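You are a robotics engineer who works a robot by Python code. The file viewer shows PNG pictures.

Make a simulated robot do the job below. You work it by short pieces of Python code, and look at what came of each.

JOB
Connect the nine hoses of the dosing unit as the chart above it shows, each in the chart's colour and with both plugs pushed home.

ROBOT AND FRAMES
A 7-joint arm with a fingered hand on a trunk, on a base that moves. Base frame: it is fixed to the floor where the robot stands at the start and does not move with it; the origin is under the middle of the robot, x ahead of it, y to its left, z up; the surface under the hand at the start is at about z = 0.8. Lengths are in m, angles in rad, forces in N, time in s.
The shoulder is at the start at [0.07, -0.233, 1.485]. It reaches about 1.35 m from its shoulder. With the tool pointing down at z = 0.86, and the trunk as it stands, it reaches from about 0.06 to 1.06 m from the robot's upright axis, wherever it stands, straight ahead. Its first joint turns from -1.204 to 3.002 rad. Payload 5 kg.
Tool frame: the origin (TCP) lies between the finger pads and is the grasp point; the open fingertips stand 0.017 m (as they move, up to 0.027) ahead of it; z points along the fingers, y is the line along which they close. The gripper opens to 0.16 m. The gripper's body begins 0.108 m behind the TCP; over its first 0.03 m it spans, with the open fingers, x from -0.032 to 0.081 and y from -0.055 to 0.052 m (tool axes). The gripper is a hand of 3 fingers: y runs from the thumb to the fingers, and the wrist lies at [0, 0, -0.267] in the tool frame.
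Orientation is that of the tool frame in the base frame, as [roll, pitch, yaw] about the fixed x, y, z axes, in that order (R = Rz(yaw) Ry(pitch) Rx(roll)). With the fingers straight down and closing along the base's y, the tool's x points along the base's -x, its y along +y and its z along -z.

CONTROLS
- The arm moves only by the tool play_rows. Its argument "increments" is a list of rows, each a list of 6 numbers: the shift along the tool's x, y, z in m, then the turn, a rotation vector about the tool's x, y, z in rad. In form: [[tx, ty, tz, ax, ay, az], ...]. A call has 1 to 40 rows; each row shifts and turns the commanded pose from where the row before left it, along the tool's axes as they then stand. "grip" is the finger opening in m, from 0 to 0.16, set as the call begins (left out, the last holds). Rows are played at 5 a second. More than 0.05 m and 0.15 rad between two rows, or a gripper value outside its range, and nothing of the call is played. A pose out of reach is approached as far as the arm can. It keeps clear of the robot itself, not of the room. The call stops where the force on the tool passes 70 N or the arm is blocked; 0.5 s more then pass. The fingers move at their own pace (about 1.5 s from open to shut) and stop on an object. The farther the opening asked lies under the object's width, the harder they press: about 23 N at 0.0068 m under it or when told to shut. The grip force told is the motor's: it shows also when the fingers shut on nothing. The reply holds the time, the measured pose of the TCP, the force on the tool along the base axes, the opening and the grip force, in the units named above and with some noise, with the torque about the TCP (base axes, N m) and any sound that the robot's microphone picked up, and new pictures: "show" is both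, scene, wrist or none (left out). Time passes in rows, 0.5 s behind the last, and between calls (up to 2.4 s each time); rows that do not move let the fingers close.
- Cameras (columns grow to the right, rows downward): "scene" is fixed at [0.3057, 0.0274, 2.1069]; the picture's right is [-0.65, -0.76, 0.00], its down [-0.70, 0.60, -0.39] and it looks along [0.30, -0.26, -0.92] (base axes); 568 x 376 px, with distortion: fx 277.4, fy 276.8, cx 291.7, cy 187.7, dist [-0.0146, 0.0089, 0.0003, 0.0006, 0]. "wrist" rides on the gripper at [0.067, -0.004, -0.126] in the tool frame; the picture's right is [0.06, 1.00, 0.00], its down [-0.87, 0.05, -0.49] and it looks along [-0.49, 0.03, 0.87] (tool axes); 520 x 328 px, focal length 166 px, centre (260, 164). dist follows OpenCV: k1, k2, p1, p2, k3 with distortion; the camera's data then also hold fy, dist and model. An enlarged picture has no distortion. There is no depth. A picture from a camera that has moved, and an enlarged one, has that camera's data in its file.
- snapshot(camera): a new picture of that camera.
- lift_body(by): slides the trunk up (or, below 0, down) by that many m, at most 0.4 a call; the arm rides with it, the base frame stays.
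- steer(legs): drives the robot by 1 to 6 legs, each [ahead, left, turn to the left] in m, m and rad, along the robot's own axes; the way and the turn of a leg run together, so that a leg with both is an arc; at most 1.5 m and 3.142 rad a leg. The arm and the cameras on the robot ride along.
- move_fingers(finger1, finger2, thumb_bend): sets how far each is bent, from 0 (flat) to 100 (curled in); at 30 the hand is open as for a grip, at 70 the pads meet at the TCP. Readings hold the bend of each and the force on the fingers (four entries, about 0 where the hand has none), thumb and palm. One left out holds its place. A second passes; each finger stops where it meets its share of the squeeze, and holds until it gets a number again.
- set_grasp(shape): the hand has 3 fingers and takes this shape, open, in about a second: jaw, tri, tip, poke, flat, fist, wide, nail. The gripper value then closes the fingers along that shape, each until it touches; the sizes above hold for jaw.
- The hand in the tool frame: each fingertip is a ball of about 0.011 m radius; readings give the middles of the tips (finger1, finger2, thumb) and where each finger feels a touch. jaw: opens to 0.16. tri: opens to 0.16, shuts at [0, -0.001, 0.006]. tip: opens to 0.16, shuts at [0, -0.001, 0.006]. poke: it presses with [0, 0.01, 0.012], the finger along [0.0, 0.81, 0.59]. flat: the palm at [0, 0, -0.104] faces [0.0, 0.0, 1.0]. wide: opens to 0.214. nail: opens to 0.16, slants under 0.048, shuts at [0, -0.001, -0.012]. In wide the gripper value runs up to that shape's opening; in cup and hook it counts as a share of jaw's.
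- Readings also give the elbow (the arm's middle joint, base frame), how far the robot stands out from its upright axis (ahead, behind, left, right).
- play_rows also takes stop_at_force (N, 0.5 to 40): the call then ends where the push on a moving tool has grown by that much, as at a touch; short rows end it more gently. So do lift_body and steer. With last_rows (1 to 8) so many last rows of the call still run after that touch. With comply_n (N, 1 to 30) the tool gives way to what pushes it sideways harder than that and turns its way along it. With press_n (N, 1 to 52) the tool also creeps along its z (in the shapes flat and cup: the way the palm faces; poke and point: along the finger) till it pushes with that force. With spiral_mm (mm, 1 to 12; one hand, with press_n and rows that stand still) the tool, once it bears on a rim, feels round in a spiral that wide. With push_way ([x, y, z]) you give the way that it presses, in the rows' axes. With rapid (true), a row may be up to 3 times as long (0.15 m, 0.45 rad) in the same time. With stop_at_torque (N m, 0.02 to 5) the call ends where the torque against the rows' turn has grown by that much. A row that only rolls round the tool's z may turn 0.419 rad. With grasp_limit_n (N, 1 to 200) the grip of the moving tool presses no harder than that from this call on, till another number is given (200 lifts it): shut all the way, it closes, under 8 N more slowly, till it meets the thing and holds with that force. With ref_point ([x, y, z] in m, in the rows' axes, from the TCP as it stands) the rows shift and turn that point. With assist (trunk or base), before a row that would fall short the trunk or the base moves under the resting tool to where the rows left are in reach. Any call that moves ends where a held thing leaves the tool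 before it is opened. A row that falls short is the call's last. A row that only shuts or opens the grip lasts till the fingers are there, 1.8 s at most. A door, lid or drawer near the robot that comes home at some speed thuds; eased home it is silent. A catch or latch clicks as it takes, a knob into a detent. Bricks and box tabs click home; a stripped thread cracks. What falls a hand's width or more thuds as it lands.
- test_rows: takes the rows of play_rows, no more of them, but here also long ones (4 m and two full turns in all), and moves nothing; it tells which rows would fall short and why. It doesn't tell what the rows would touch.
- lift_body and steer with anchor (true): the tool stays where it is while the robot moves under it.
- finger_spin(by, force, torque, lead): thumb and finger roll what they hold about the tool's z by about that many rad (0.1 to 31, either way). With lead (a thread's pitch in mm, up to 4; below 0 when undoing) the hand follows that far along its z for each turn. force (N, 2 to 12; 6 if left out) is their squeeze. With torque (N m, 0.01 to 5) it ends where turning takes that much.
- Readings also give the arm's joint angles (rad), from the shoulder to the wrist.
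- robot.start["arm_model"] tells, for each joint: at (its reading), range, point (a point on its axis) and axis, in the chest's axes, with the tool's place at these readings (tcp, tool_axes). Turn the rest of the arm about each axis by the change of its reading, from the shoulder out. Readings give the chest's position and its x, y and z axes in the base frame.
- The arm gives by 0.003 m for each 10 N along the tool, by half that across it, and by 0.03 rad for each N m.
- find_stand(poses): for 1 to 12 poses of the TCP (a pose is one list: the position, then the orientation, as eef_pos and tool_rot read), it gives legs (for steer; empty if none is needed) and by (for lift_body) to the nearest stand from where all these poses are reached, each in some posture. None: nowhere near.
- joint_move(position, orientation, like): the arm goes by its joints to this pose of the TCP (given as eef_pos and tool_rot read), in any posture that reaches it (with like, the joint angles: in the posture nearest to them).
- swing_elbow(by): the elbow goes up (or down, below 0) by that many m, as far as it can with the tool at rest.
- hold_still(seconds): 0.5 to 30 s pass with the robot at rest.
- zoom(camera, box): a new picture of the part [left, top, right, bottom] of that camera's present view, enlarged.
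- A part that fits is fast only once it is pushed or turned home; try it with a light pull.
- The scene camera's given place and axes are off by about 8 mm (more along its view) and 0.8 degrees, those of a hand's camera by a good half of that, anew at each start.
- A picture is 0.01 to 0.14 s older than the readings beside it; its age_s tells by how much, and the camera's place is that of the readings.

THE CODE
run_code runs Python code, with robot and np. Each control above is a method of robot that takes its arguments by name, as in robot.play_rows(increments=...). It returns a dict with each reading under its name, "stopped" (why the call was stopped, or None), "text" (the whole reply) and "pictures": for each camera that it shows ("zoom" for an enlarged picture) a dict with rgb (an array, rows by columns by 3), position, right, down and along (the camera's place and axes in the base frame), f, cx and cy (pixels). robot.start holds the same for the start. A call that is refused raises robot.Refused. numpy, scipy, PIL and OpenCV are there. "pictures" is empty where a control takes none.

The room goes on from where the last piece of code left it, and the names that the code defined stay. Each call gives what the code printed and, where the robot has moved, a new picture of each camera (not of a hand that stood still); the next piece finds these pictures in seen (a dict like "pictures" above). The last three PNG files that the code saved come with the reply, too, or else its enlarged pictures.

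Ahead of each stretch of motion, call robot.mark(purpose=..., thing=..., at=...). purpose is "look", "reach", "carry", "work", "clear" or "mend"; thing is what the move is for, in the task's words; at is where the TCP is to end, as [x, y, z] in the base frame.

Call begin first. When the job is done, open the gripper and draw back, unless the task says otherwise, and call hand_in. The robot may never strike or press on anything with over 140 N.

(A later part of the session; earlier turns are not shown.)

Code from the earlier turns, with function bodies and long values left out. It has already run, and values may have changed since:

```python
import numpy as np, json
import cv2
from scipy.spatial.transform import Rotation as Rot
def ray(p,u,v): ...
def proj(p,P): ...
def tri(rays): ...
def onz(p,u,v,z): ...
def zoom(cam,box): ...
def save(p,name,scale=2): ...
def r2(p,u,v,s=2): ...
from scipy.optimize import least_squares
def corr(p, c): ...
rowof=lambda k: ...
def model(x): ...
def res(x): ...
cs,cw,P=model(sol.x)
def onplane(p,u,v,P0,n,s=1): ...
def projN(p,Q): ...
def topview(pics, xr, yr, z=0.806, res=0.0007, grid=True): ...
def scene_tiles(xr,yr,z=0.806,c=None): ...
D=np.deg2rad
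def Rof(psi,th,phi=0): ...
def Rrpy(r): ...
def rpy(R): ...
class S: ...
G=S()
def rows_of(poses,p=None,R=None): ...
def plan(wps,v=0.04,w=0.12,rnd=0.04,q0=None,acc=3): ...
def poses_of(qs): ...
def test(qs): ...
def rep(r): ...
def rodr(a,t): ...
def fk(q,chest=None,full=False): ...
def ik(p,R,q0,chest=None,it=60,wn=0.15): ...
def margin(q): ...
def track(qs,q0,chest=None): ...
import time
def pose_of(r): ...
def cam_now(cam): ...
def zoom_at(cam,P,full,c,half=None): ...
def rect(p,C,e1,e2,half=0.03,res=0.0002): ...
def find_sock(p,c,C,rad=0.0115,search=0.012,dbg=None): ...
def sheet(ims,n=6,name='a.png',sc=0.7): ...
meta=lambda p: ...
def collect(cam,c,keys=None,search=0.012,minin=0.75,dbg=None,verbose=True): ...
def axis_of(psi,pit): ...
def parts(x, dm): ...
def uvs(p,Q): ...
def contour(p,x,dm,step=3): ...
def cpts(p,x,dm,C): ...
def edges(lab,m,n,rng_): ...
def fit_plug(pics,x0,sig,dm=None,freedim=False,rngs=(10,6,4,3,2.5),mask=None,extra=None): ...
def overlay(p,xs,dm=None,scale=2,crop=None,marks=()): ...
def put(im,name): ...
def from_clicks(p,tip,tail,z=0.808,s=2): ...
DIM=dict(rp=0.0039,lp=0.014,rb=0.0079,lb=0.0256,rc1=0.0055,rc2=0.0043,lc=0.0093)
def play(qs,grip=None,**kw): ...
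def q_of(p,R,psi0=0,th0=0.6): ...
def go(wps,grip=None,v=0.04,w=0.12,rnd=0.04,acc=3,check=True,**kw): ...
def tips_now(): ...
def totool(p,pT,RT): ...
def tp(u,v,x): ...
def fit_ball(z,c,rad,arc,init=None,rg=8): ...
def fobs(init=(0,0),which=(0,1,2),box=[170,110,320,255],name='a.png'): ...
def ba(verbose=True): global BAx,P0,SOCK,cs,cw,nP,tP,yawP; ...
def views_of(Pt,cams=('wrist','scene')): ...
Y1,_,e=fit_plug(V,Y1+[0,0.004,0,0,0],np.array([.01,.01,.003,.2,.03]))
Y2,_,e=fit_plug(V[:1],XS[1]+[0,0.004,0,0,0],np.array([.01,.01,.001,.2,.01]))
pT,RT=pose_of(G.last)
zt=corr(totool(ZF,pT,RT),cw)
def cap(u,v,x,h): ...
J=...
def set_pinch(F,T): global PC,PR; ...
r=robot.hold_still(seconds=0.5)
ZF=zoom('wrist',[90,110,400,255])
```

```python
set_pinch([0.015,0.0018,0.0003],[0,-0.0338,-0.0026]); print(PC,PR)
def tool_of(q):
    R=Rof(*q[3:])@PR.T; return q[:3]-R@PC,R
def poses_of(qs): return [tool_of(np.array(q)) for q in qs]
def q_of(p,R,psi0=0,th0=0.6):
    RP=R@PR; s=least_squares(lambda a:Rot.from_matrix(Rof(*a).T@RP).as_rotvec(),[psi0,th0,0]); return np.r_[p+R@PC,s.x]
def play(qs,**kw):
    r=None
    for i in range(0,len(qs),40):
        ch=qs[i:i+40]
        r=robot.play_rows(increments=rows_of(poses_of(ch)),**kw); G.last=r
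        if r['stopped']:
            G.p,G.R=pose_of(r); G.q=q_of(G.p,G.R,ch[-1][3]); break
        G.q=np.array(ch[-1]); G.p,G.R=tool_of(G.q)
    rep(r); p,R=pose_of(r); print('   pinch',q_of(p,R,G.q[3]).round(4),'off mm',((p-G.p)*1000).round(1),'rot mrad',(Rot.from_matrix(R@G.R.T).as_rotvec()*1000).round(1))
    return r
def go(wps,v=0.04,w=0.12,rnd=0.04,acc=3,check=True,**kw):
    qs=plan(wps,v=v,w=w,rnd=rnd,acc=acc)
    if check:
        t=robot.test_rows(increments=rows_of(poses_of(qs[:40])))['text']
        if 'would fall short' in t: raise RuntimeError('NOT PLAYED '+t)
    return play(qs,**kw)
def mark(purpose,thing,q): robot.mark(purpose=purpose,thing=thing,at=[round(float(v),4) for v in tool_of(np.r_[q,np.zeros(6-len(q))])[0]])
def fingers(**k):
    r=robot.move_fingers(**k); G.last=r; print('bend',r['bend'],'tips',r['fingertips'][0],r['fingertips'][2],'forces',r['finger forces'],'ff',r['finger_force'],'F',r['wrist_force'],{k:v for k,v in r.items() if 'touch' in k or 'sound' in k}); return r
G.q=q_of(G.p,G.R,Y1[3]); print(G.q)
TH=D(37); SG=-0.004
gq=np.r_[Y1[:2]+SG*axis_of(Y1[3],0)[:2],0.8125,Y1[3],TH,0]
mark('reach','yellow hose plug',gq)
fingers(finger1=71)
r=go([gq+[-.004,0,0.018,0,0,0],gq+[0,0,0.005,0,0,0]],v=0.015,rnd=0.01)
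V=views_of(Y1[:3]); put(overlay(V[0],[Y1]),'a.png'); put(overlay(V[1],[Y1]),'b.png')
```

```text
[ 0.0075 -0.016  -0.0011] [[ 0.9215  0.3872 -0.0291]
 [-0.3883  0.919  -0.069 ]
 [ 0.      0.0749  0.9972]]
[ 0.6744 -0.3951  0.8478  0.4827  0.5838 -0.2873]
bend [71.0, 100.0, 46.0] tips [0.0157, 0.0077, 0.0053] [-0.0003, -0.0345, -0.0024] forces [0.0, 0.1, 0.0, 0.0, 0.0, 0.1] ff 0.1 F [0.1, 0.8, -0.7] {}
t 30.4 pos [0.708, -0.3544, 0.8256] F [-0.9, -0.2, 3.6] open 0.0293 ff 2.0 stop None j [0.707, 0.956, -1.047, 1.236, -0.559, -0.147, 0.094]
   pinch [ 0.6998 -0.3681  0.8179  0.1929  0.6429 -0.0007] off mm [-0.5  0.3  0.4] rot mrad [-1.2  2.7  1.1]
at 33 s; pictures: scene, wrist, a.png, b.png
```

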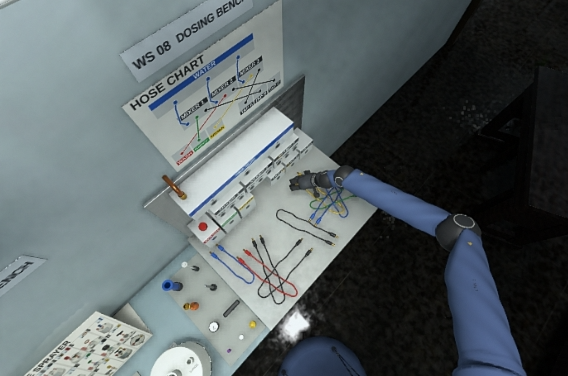

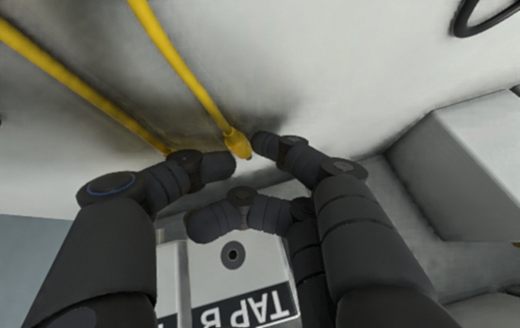

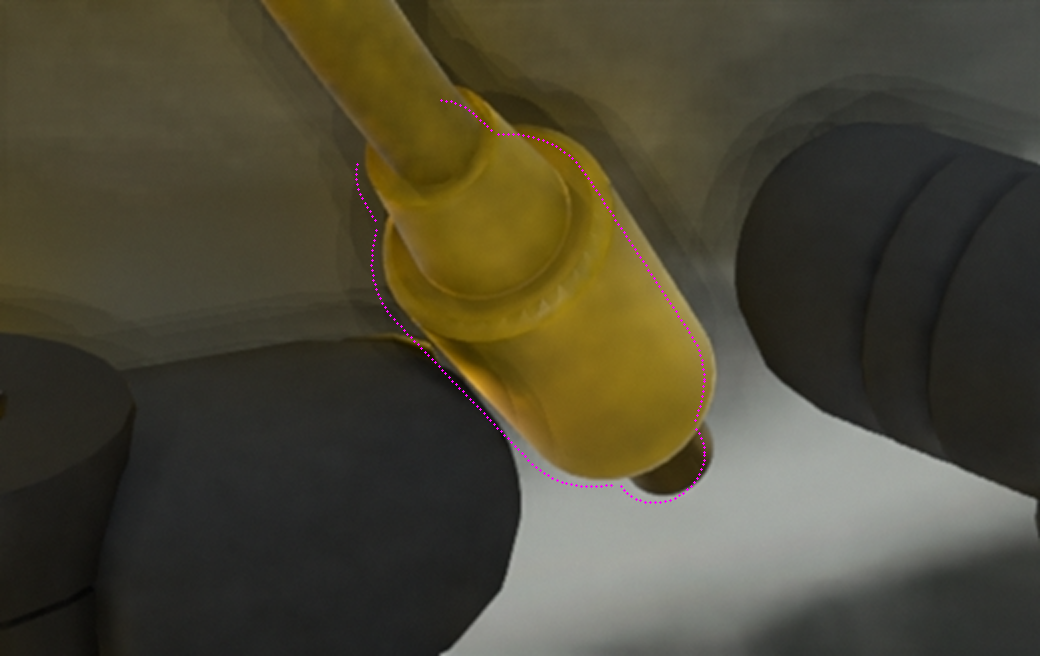

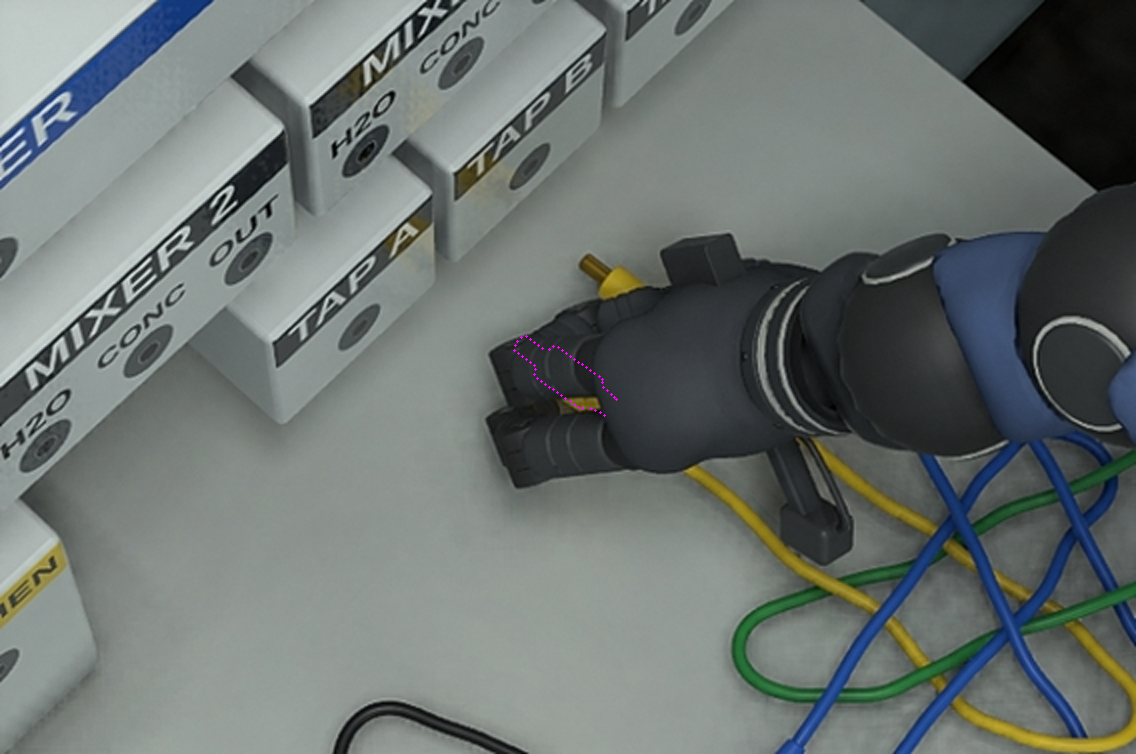

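```python
print(G.last['text'])
V=views_of(Y2[:3]); put(overlay(V[0],[Y2]),'a.png'); put(overlay(V[1],[Y2]),'b.png')
r=robot.hold_still(seconds=0.5); print(r['text']); G.last=r
save(zoom('wrist',[110,95,300,215]),'c.png')
```

```text
time: 30.4
eef_pos: [0.708, -0.3544, 0.8256]
tool_rot: [2.796, 0.558, 2.861]
wrist_force: [-0.9, -0.2, 3.6]
moment: [-0.14, 0.06, -0.08]
opening: 0.0293
finger_force: 2.0
shape: fingers
bend: [71.0, 100.0, 53.0]
finger forces: [0.1, 0.1, 0.1, 0.0, 3.1, 0.0]
fingertips: [[0.0157, 0.0077, 0.0053], [-0.0147, -0.0251, -0.0538], [0.0006, -0.0327, -0.0038]]
touch: [-, -, [-0.0021, -0.0558, -0.0048]]
joint angles: [0.707, 0.956, -1.047, 1.236, -0.559, -0.147, 0.094]
elbow: [0.1049, -0.4773, 1.2775]
joints allow a turn about the tool's z of: [6.283, -3.84]
trunk travel left (down, up): [-0.92, 0.02]
robot x, y, heading: [-0.2045, 0.1974, -0.007]
stands out: [0.928, 0.28, 0.28, 0.772]
chest position: [-0.1971, 0.1892, 1.5311]
chest axes: [[1.0, -0.0061, -0.0033], [0.0061, 1.0, 0.0053], [0.0033, -0.0053, 1.0]]
time: 33.1
eef_pos: [0.7079, -0.3541, 0.8261]
tool_rot: [2.792, 0.555, 2.86]
wrist_force: [-0.6, -0.3, 0.6]
mean force: [0.29, -0.52, -0.37]
moment: [0.03, 0.02, 0.02]
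opening: 0.0225
finger_force: 0.0
shape: fingers
bend: [71.0, 100.0, 57.0]
finger forces: [0.0, 0.1, 0.0, 0.0, 0.1, 0.0]
fingertips: [[0.0157, 0.0077, 0.0053], [-0.0147, -0.0251, -0.0538], [0.0006, -0.0243, -0.0082]]
joint angles: [0.705, 0.956, -1.045, 1.236, -0.557, -0.141, 0.093]
elbow: [0.1049, -0.4773, 1.2775]
trunk travel left (down, up): [-0.92, 0.02]
robot x, y, heading: [-0.2045, 0.1974, -0.005]
stands out: [0.926, 0.28, 0.28, 0.773]
chest position: [-0.1957, 0.1876, 1.5306]
chest axes: [[1.0, -0.006, -0.0039], [0.0061, 1.0, 0.0057], [0.0039, -0.0057, 1.0]]
at 33 s; pictures: scene, wrist, a.png, b.png, c.png
```

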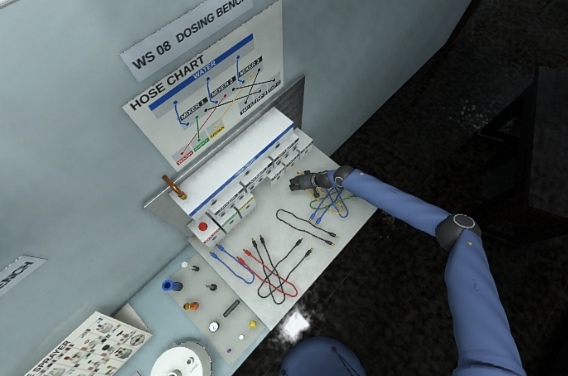

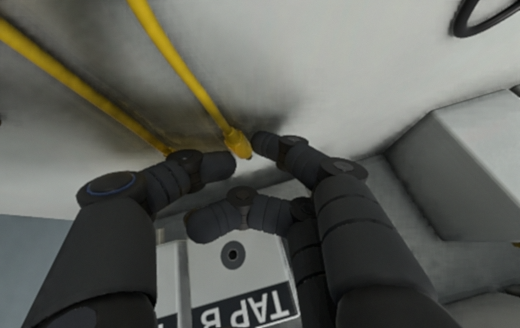

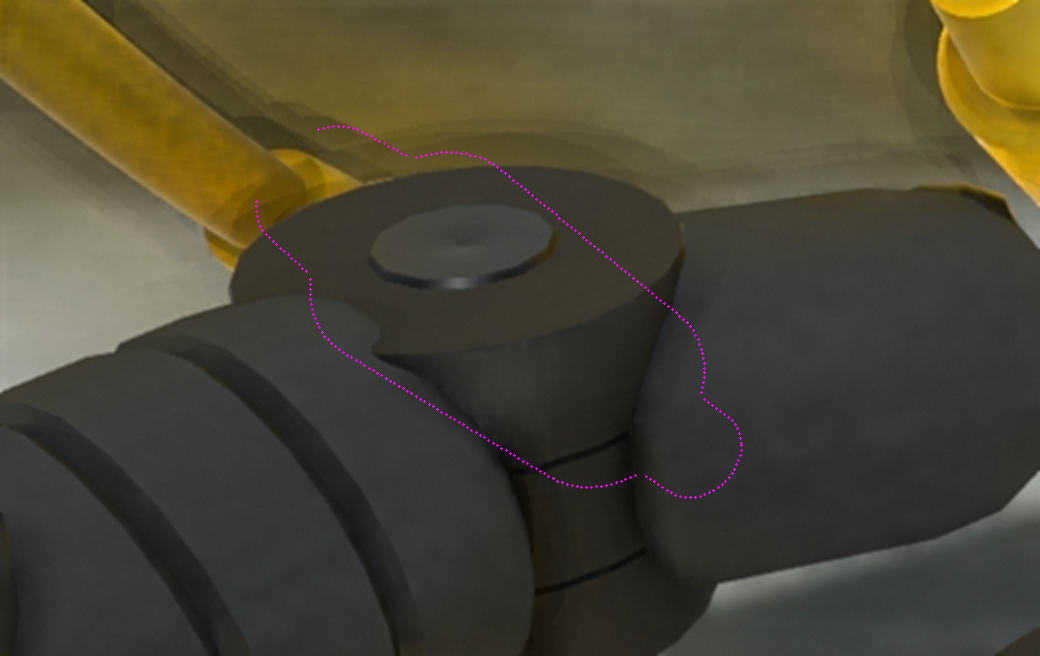

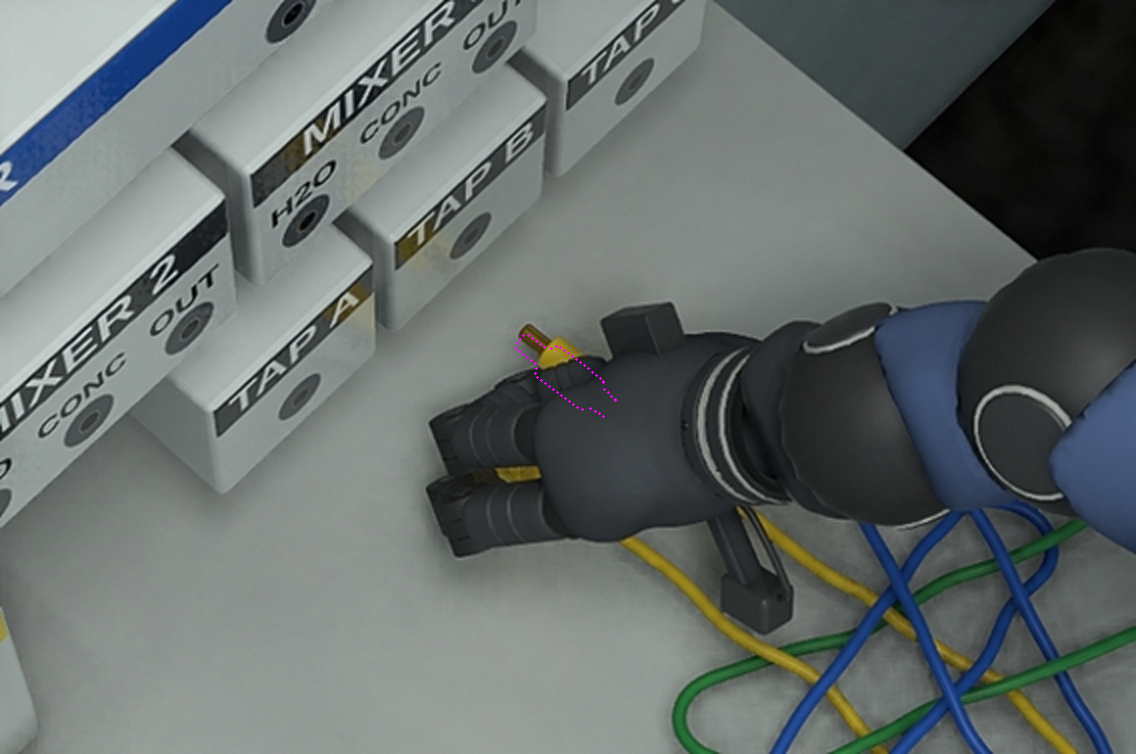

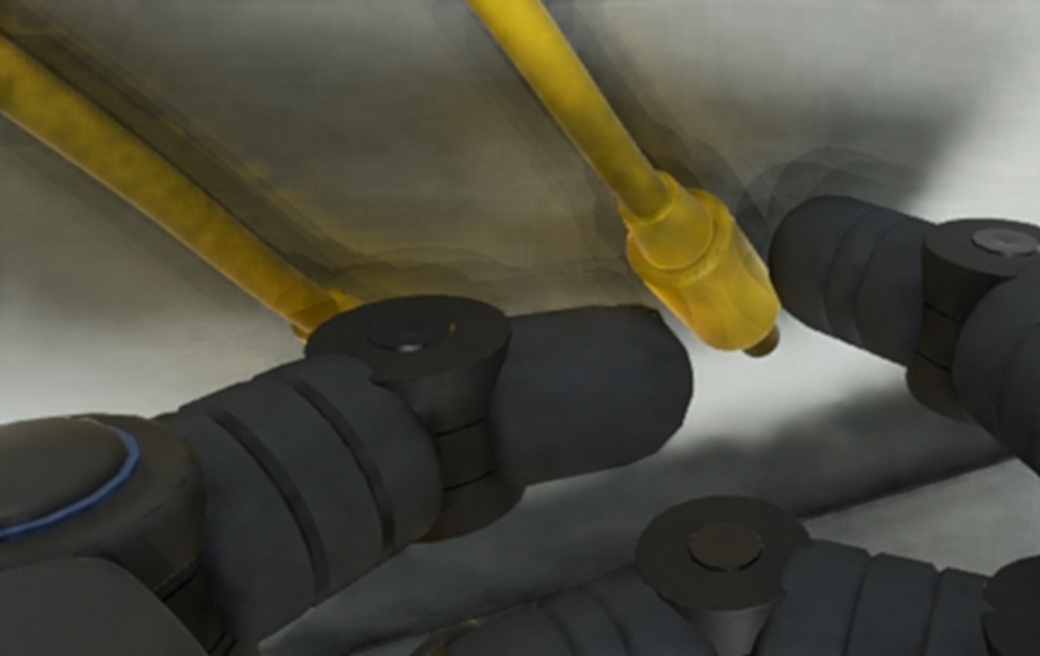

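```python
up=gq+[-0.03,-0.005,0.055,0,0,0]
mark('mend','yellow hose plug',up)
go([up],v=0.025)
r=robot.set_grasp(shape='tip'); print(r['bend'],r['fingertips'],r['time'])
r=fingers(finger1=68,finger2=100); print(r['fingertips'],r['time'])
r=robot.hold_still(seconds=1.5); print(r['bend'],r['fingertips'],r['time']); G.last=r
```

```text
t 34.4 pos [0.6773, -0.3585, 0.874] F [0.4, 0.0, 0.0] open 0.0225 ff 0.0 stop None j [0.686, 1.051, -1.014, 1.389, -0.592, -0.18, 0.159]
   pinch [ 0.6691 -0.3722  0.8663  0.1926  0.6457  0.0026] off mm [-1.2  1.2 -1.2] rot mrad [2.6 0.5 0.7]
[31.0, 33.0, 33.0] [[0.0157, 0.0898, 0.0066], [-0.014, 0.085, 0.0071], [-0.0003, -0.0876, 0.0057]] 35.3
bend [54.0, 56.0, 31.0] tips [0.0149, 0.0401, 0.0138] [0.0002, -0.0946, 0.0047] forces [0.1, 0.1, 0.0, 0.0, 0.0, 0.0] ff 0.1 F [0.4, -0.1, -0.5] {}
[[0.0149, 0.0401, 0.0138], [-0.0145, 0.0357, 0.0119], [0.0002, -0.0946, 0.0047]] 36.7
[68.0, 85.0, 32.0] [[0.0157, 0.0151, 0.0058], [-0.0151, -0.022, -0.0166], [0.0002, -0.0946, 0.0047]] 38.2
at 38 s; pictures: scene, wrist
```

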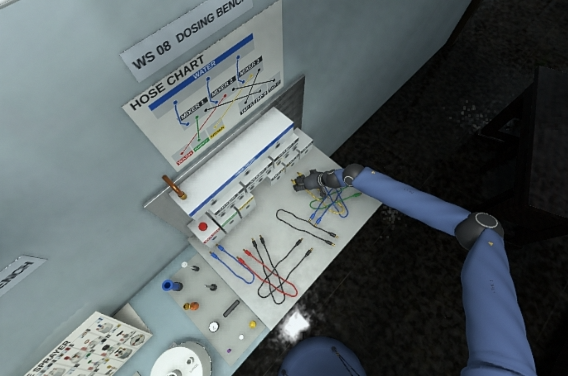

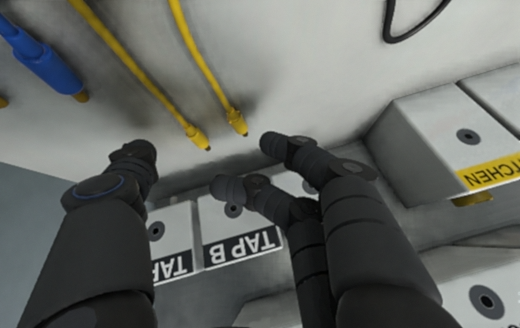

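```python
r=robot.hold_still(seconds=1.5); print(r['bend'],r['fingertips'],r['time']); G.last=r
if r['bend'][1]<99: r=robot.hold_still(seconds=1.0); print(r['bend'],r['fingertips'],r['time']); G.last=r
r=fingers(thumb_bend=60); print(r['time'])
for i in range(3):
    r=robot.hold_still(seconds=0.7); print(r['bend'],r['fingertips'],r['time']); G.last=r
```

```text
[68.0, 95.0, 27.0] [[0.0157, 0.0151, 0.0058], [-0.0148, -0.0256, -0.0408], [0.0002, -0.0946, 0.0047]] 39.7
[68.0, 100.0, 27.0] [[0.0157, 0.0151, 0.0058], [-0.0149, -0.0247, -0.0536], [0.0002, -0.0946, 0.0047]] 40.7
bend [68.0, 100.0, 31.0] tips [0.0157, 0.0151, 0.0058] [-0.0003, -0.0673, 0.0125] forces [0.1, 0.0, 0.0, 0.1, 0.0, 0.1] ff 0.1 F [0.1, -0.3, -0.8] {}
42.0
[68.0, 100.0, 32.0] [[0.0157, 0.0151, 0.0058], [-0.0149, -0.0247, -0.0536], [0.0008, -0.0597, 0.0116]] 42.7
[68.0, 100.0, 32.0] [[0.0157, 0.0151, 0.0058], [-0.0149, -0.0247, -0.0536], [0.0002, -0.0569, 0.0121]] 43.4
[68.0, 100.0, 32.0] [[0.0157, 0.0151, 0.0058], [-0.0149, -0.0247, -0.0536], [0.0002, -0.0569, 0.0121]] 44.1
at 44 s; pictures: scene, wrist
```

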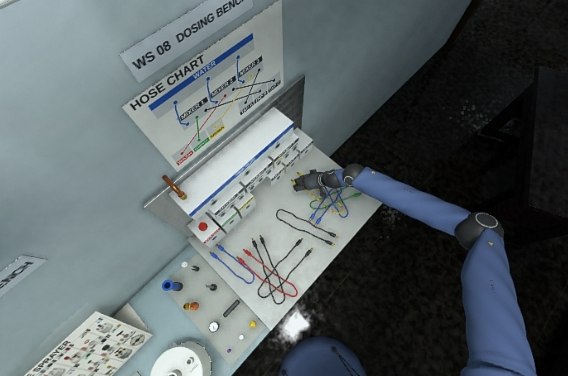

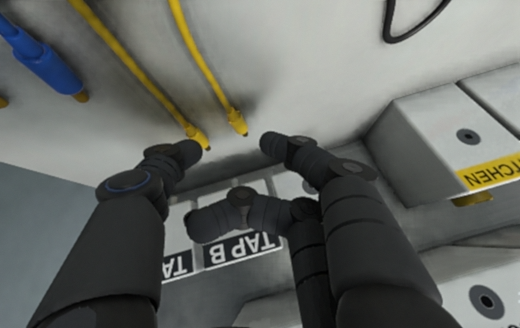

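```python
save(zoom('wrist',[60,110,370,300]),'a.png')
r=fingers(thumb_bend=61); print(r['time'])
for i in range(3):
    r=robot.hold_still(seconds=0.7); print(r['bend'],r['fingertips'][2],r['finger_force'],r['time']); G.last=r
save(zoom('wrist',[60,110,370,300]),'b.png')
```

```text
bend [68.0, 100.0, 34.0] tips [0.0157, 0.0151, 0.0058] [-0.0005, -0.0435, 0.0102] forces [0.1, 0.0, 0.1, 0.0, 0.0, 0.0] ff 0.1 F [0.3, 0.8, -0.1] {}
45.3
[68.0, 100.0, 36.0] [-0.0002, -0.0375, 0.0084] 0.1 46.0
[68.0, 100.0, 39.0] [-0.0004, -0.0323, 0.0037] 0.0 46.7
[68.0, 100.0, 62.0] [0.0004, -0.0241, 0.0001] 0.1 47.4
at 47 s; pictures: scene, wrist, a.png, b.png
```

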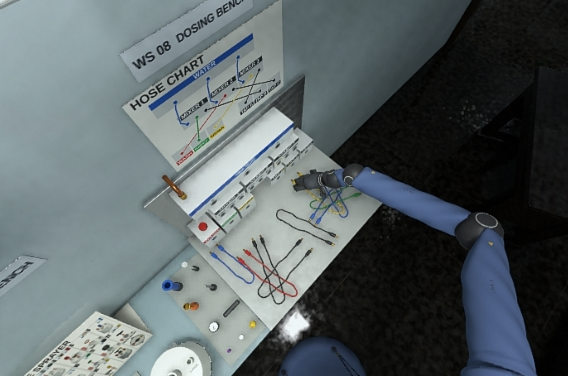

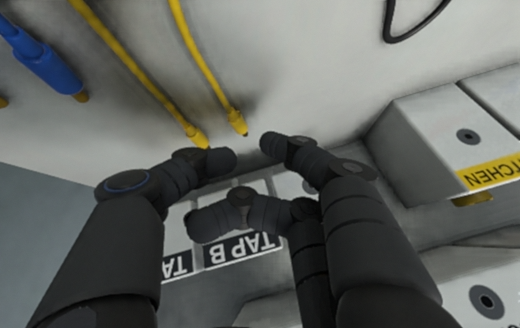

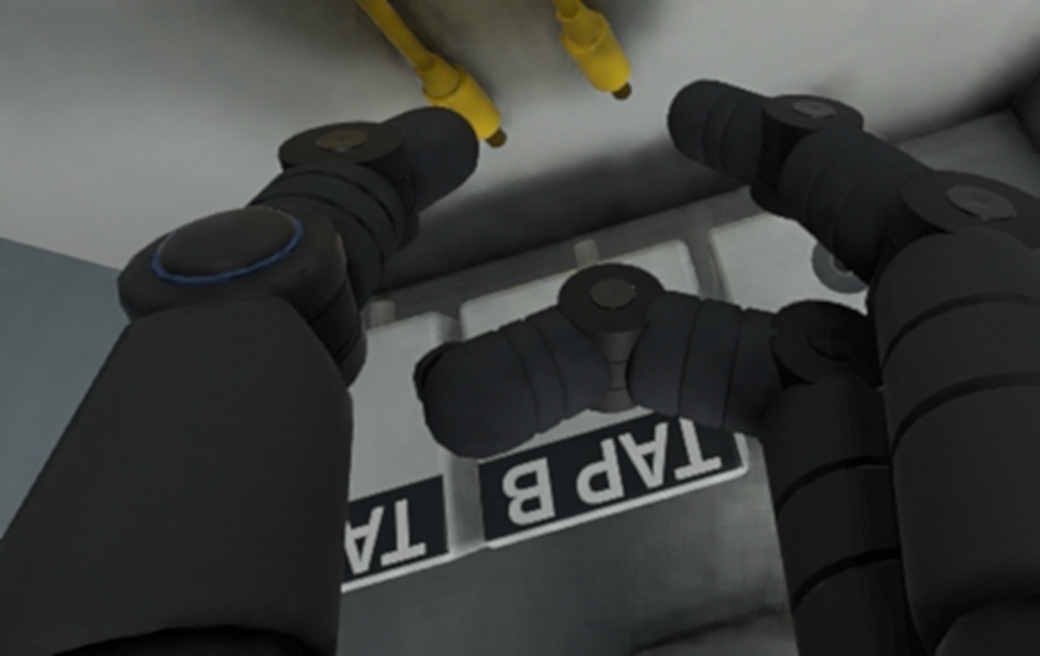

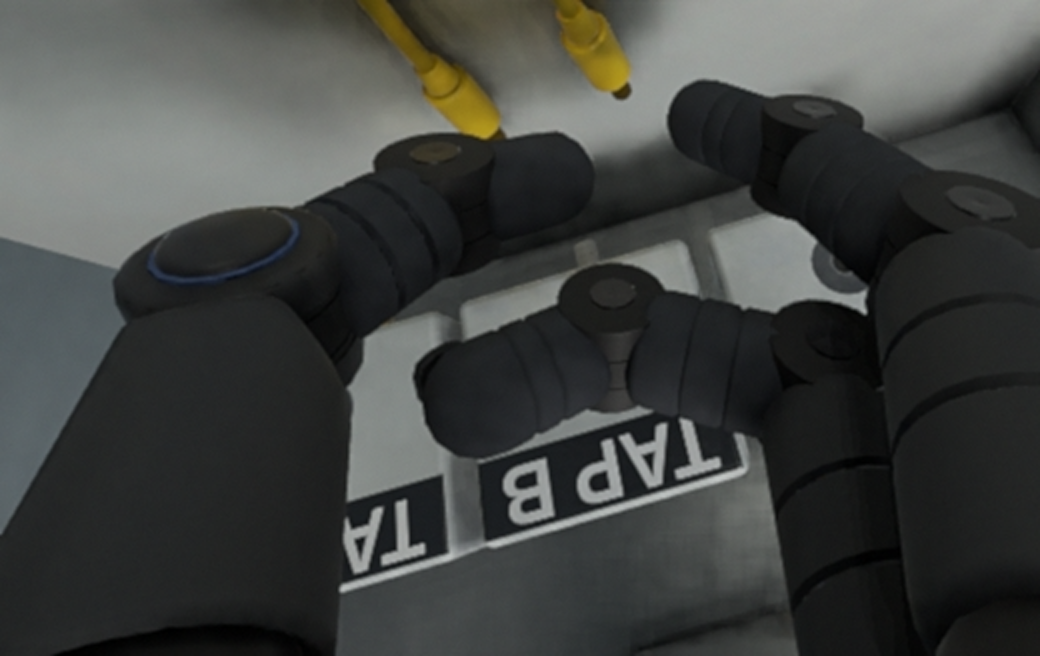

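```python
mark('mend','yellow hose plug',G.q)
r=robot.set_grasp(shape='tip'); print(r['bend'],r['fingertips'],r['time'])
r=robot.play_rows(increments=[[0,0,0,0,0,0]],grip=0.037); print(r['bend'],r['fingertips'],r['time'])
r=robot.hold_still(seconds=0.5); print(r['bend'],r['fingertips'],r['time'])
r=fingers(finger1=69,finger2=100); print(r['fingertips'],r['time'])
for i in range(2):
    r=robot.hold_still(seconds=1.5); print(r['bend'],r['fingertips'],r['time']); G.last=r
ZF=zoom('wrist',[90,110,400,255]); save(ZF,'b.png')
```

```text
[33.0, 33.0, 32.0] [[0.0153, 0.0851, 0.0072], [-0.0152, 0.0841, 0.0075], [0.0, -0.0897, 0.0048]] 48.3
[62.0, 61.0, 60.0] [[0.0151, 0.0281, 0.0064], [-0.0153, 0.0277, 0.0056], [-0.0002, -0.0326, 0.0047]] 50.9
[61.0, 61.0, 61.0] [[0.0147, 0.0295, 0.0063], [-0.0153, 0.0277, 0.0056], [-0.0001, -0.0318, 0.005]] 51.4
bend [68.0, 82.0, 61.0] tips [0.0154, 0.0127, 0.0071] [-0.0001, -0.0318, 0.005] forces [0.0, 0.0, 0.0, 0.0, 0.0, 0.0] ff 0.1 F [0.7, -0.3, 0.0] {}
[[0.0154, 0.0127, 0.0071], [-0.0147, -0.0131, -0.0136], [-0.0001, -0.0318, 0.005]] 52.7
[68.0, 95.0, 39.0] [[0.0154, 0.0127, 0.0071], [-0.0152, -0.0269, -0.0415], [-0.0001, -0.0318, 0.005]] 54.2
[68.0, 100.0, 39.0] [[0.0154, 0.0127, 0.0071], [-0.0152, -0.0258, -0.0528], [-0.0001, -0.0318, 0.005]] 55.7
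at 56 s; pictures: scene, wrist, b.png
```

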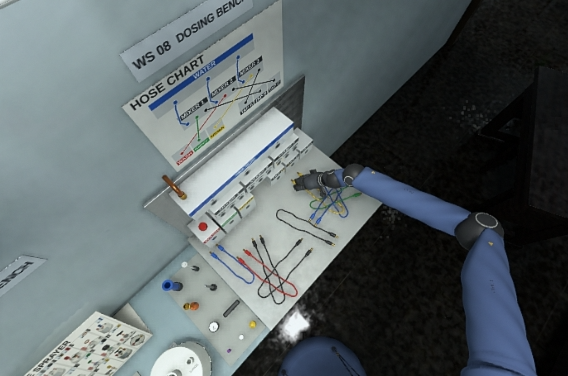

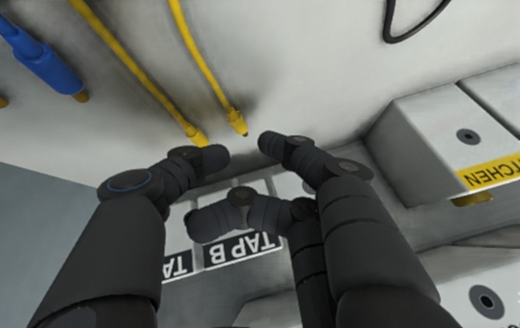

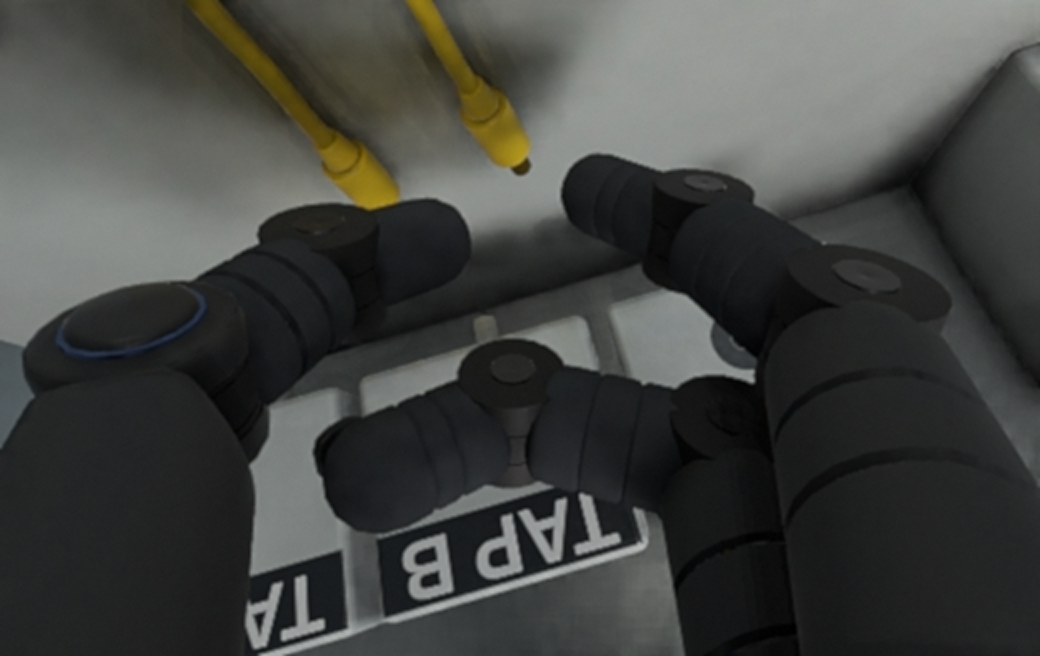

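```python
set_pinch([0.016,0.003,0.0035],[0,-0.0322,0.005]); print(PC,PR)
G.q=q_of(G.p,G.R,G.q[3]); print(G.q)
ZP=0.8085
V=views_of(Y1[:3])
Y1n,_,e=fit_plug(V[:1],np.r_[Y1[:2],ZP,Y1[3:]],np.array([.01,.01,.0003,.2,.01])); print(Y1,Y1n,e); Y1=Y1n
put(overlay(V[0],[Y1]),'a.png')
def grasp_q(X,th=None,side=-0.0015,s=SG,z=None):
    a=axis_of(X[3],0); u=np.array([-a[1],a[0],0]); p=X[:3]+a*s+u*side
    return np.r_[p[:2],X[2]+0.0035 if z is None else z,X[3],th or TH,0]
gq=grasp_q(Y1); mark('reach','yellow hose plug',gq)
r=go([gq+[-.003,0,0.02,0,0,0],gq+[0,0,0.004,0,0,0]],v=0.015,rnd=0.01); print(r['finger forces'],r['fingertips'],r.get('touch'))
V=views_of(Y1[:3]); put(overlay(V[0],[Y1]),'b.png')
```

```text
[ 0.008  -0.0146  0.0043] [[ 0.9104  0.4135  0.016 ]
 [-0.4138  0.9097  0.0353]
 [ 0.     -0.0388  0.9992]]
[ 0.6732 -0.3709  0.8633  0.2827  0.6496  0.0739]
[ 0.7043 -0.3677  0.8091  0.1918 -0.0336] [ 0.7026 -0.3661  0.8085  0.0636 -0.035 ] 0.2377847003024954
t 57.1 pos [0.7076, -0.3564, 0.8257] F [-0.2, -0.6, -0.5] open 0.0316 ff 0.1 stop None j [0.675, 0.949, -1.037, 1.328, -0.499, -0.407, 0.246]
   pinch [ 0.6999 -0.367   0.8146  0.0657  0.6423  0.0045] off mm [ 1.2  0.8 -1.4] rot mrad [4.2 3.7 2.1]
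[0.1, 0.1, 0.0, 0.0, 0.0, 0.0] [[0.0154, 0.0127, 0.0071], [-0.0152, -0.0258, -0.0528], [-0.0001, -0.0318, 0.005]] None
at 57 s; pictures: scene, wrist, a.png, b.png
```

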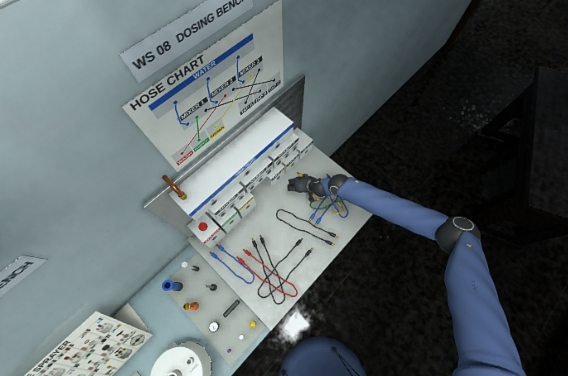

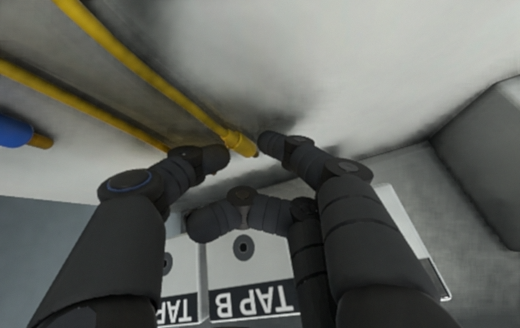

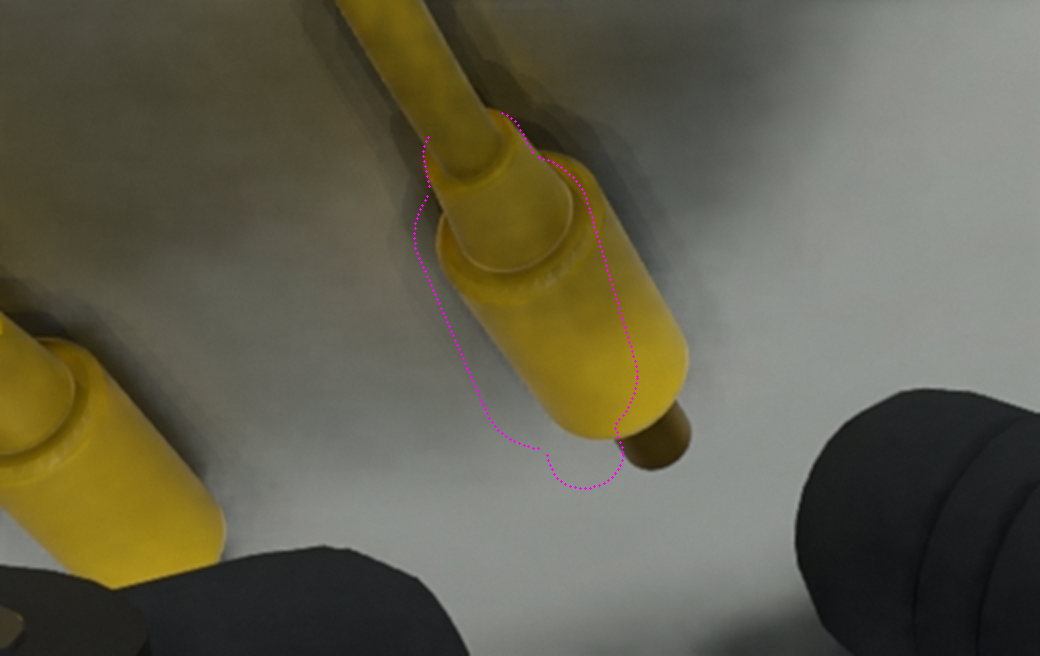

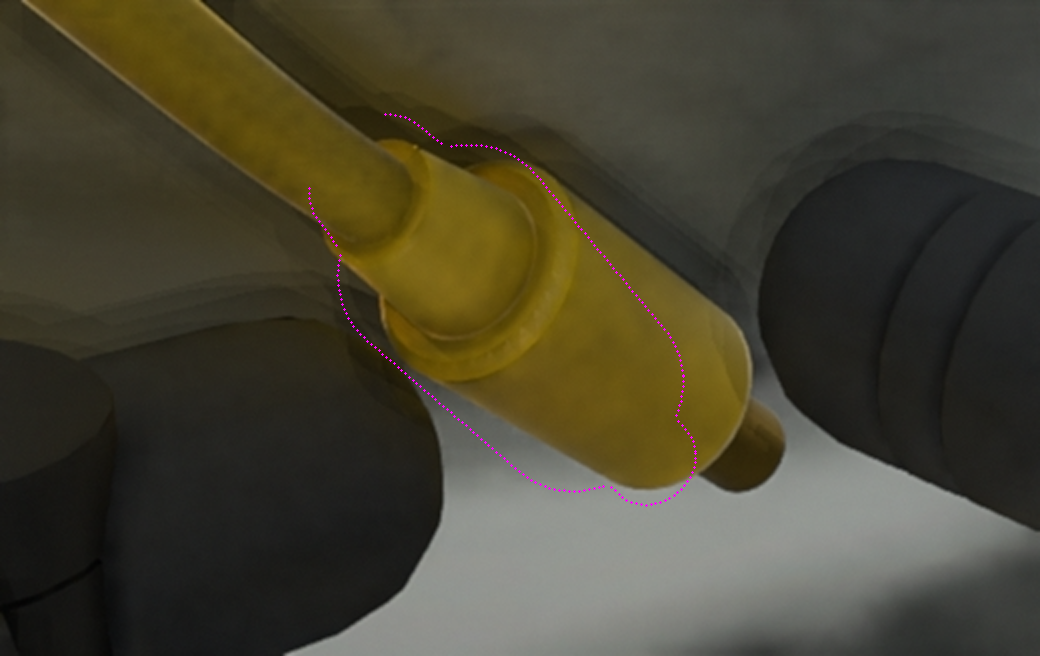

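```python
def labof(p,s=0.8): return cv2.GaussianBlur(cv2.cvtColor(p['rgb'],cv2.COLOR_RGB2LAB).astype(np.float32),(0,0),s)
def score(p,x,lab=None,tol=1.0):
    lab=labof(p) if lab is None else lab
    sc=p['f']*0.001/np.linalg.norm(x[:3]-p['position']); C=contour(p,x,DIM,step=max(1.5,sc*0.7)); m=cpts(p,x,DIM,C)
    tg,w=edges(lab,m,C[:,4:6],3); d=np.abs(((tg-m)*C[:,4:6]).sum(1))
    return float(np.mean(np.minimum(1,w*2)*(d<tol*max(1,sc/4))))
def coarse(p,x0,span,n=1500,top=5,seed=0):
    # random search scored by colour step across the outline
    rg=np.random.default_rng(seed); x0=np.array(x0,float); sc=p['f']*0.001/np.linalg.norm(x0[:3]-p['position']); lab=labof(p,max(1,sc*0.5))
    C=contour(p,x0,DIM,step=max(2,sc*1.5)); k=C[:,0].astype(int)
    def sco(x):
        m=cpts(p,x,DIM,C); t=np.roll(m,-1,0)-np.roll(m,1,0); 
        ang=-(x[3]-x0[3]); n_=C[:,4:6]; h=sc*0.9
        f=lambda q:cv2.remap(lab,q[:,0:1].astype(np.float32),q[:,1:2].astype(np.float32),cv2.INTER_LINEAR,borderMode=cv2.BORDER_REPLICATE)[:,0]
        return np.mean(np.minimum(np.linalg.norm(f(m+n_*h)-f(m-n_*h),axis=1),25))
    X=x0+rg.uniform(-1,1,(n,5))*span; X[0]=x0; s=np.array([sco(x) for x in X])
    idx=np.argsort(-s)[:12]; X2=np.vstack([X[i]+rg.normal(0,.15,(40,5))*span for i in idx]+[X[idx]]); s2=np.array([sco(x) for x in X2]); out=[]
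    for i in np.argsort(-s2):
        if all(np.linalg.norm((X2[i]-o)*[1,1,1,.02,.02])>0.0015 for o in out): out.append(X2[i])
        if len(out)>=top: break
    return out
def locate(pics,x0,span=(.006,.006,0,.3,0),sig=(.01,.01,.0004,.3,.04),extra=None):
    best=None; labs=[labof(p) for p in pics]; x0=np.array(x0,float)
    for c in [x0]+coarse(pics[0],x0,np.array(span)):
        c=np.where(np.array(span)==0,x0,c)
        x,_,e=fit_plug(pics,c,np.array(sig),rngs=(6,4,3,2.5),extra=extra); s=np.mean([score(p,x,l) for p,l in zip(pics,labs)])
        if best is None or s>best[1]: best=(x,s)
    return best
t0=time.time()
Y1n,s=locate(V[:1],np.r_[Y1[:2],ZP,0.25,0]); print(Y1n,s,time.time()-t0); Y1=Y1n
put(overlay(V[0],[Y1]),'b.png')
```

```text
[ 0.7037 -0.3625  0.8096  0.2322 -0.0391] 0.9583333134651184 1.4827988147735596
at 57 s; pictures: b.png
```

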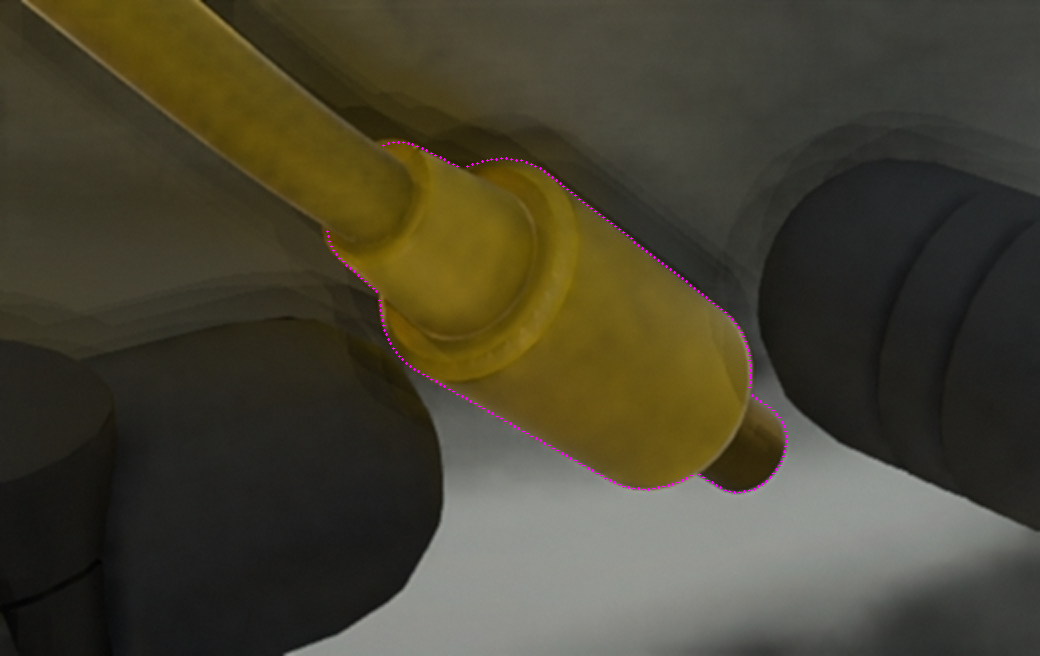

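```python
Y1[2]=ZP
gq=grasp_q(Y1); mark('reach','yellow hose plug',gq)
r=go([gq+[-.0005,-.0005,0.003,0,0,0],gq+[-.0005,-.0005,-0.002,0,0,0]],v=0.003,w=0.06,rnd=0.002,acc=1,stop_at_force=2.0); print(r['finger forces'],r['fingertips'],r.get('touch'))
print(tips_now())
V=views_of(Y1[:3]); X,s=locate(V[:1],Y1); print(X,s); put(overlay(V[0],[X]),'b.png')
```

```text
t 58.7 pos [0.7063, -0.3537, 0.8263] F [0.2, 0.1, 1.2] open 0.0311 ff 0.0 stop stopped in row 5: the force on the tool changed by as much as was asked; the commanded pose now lies on the row's line, as far along as the tool got j [0.691, 0.962, -1.058, 1.299, -0.508, -0.281, 0.12]
   pinch [ 0.7004 -0.3654  0.8152  0.2221  0.6454 -0.0002] off mm [0. 0. 0.] rot mrad [0. 0. 0.]
[0.0, 0.0, 0.1, 0.0, 0.8, 0.0] [[0.0154, 0.0127, 0.0071], [-0.0152, -0.0258, -0.0528], [-0.0002, -0.0299, 0.0053]] [None, None, [0.007, -0.0279, 0.0189]]
[[ 0.699 -0.337  0.814]
 [ 0.682 -0.387  0.87 ]
 [ 0.704 -0.382  0.814]]
[ 0.7024 -0.3617  0.8102  0.2307 -0.0401] 0.9732142686843872
at 59 s; pictures: scene, wrist, b.png
```

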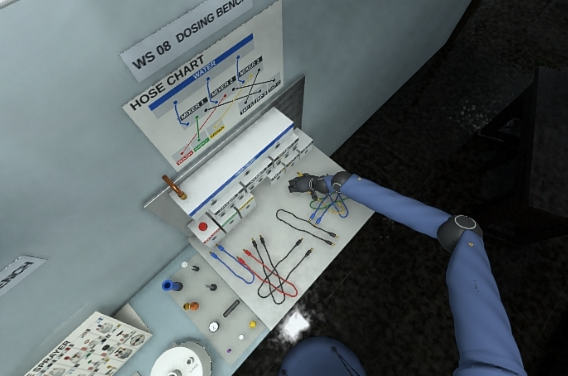

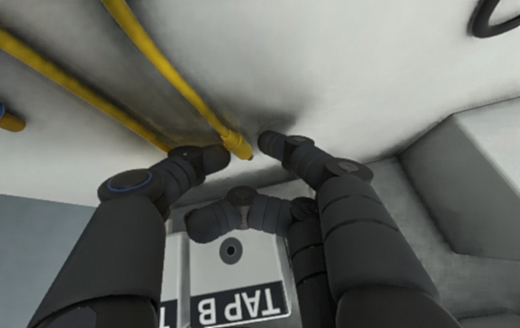

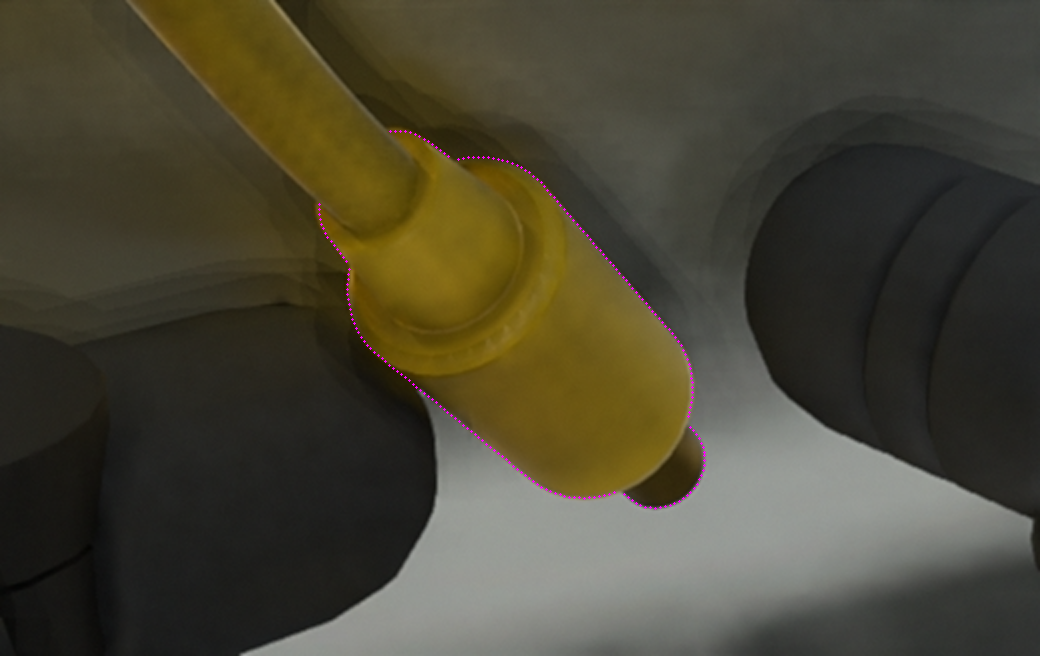

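```python
r=fingers(finger1=80); print(r['time'])
r=robot.hold_still(seconds=0.7); print(r['text']); G.last=r
V=views_of(Y1[:3]); X,s=locate(V[:1],X,span=(.003,.003,.003,.2,.2),sig=(.01,.01,.01,.3,.3)); print(X,s); put(overlay(V[0],[X]),'b.png')
```

```text
bend [79.0, 100.0, 39.0] tips [0.015, -0.0083, -0.0068] [-0.0005, -0.0315, 0.0051] forces [4.1, 0.0, 0.0, 0.1, 3.4, 0.0] ff 3.6 F [0.0, 1.0, 2.1] {'touch': [[0.0147, -0.0139, 0.0039], None, [0.0068, -0.0262, 0.0106]]}
59.9
time: 60.8
eef_pos: [0.7036, -0.3532, 0.8253]
tool_rot: [2.873, 0.593, 2.851]
wrist_force: [-0.9, 0.6, 1.7]
mean force: [-0.21, -0.47, 1.67]
moment: [0.0, 0.04, -0.02]
opening: 0.0186
finger_force: 1.4
shape: fingers
bend: [78.0, 100.0, 39.0]
finger forces: [1.4, 0.1, 0.0, 0.0, 0.3, 0.0]
fingertips: [[0.0151, -0.0039, -0.0095], [-0.0152, -0.0258, -0.0528], [0.0004, -0.0313, 0.0047]]
touch: [[0.0121, -0.011, 0.0011], -, [0.0062, -0.0285, 0.0194]]
joint angles: [0.693, 0.963, -1.059, 1.299, -0.513, -0.274, 0.115]
elbow: [0.1003, -0.4803, 1.2735]
trunk travel left (down, up): [-0.921, 0.019]
robot x, y, heading: [-0.2045, 0.1974, -0.007]
stands out: [0.928, 0.28, 0.28, 0.774]
chest position: [-0.1965, 0.1897, 1.5309]
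chest axes: [[1.0, -0.0061, -0.0036], [0.0062, 1.0, 0.0056], [0.0036, -0.0056, 1.0]]
[ 0.7058 -0.3629  0.8082  0.4699  0.1042] 0.4441075026988983
at 61 s; pictures: scene, wrist, b.png
```

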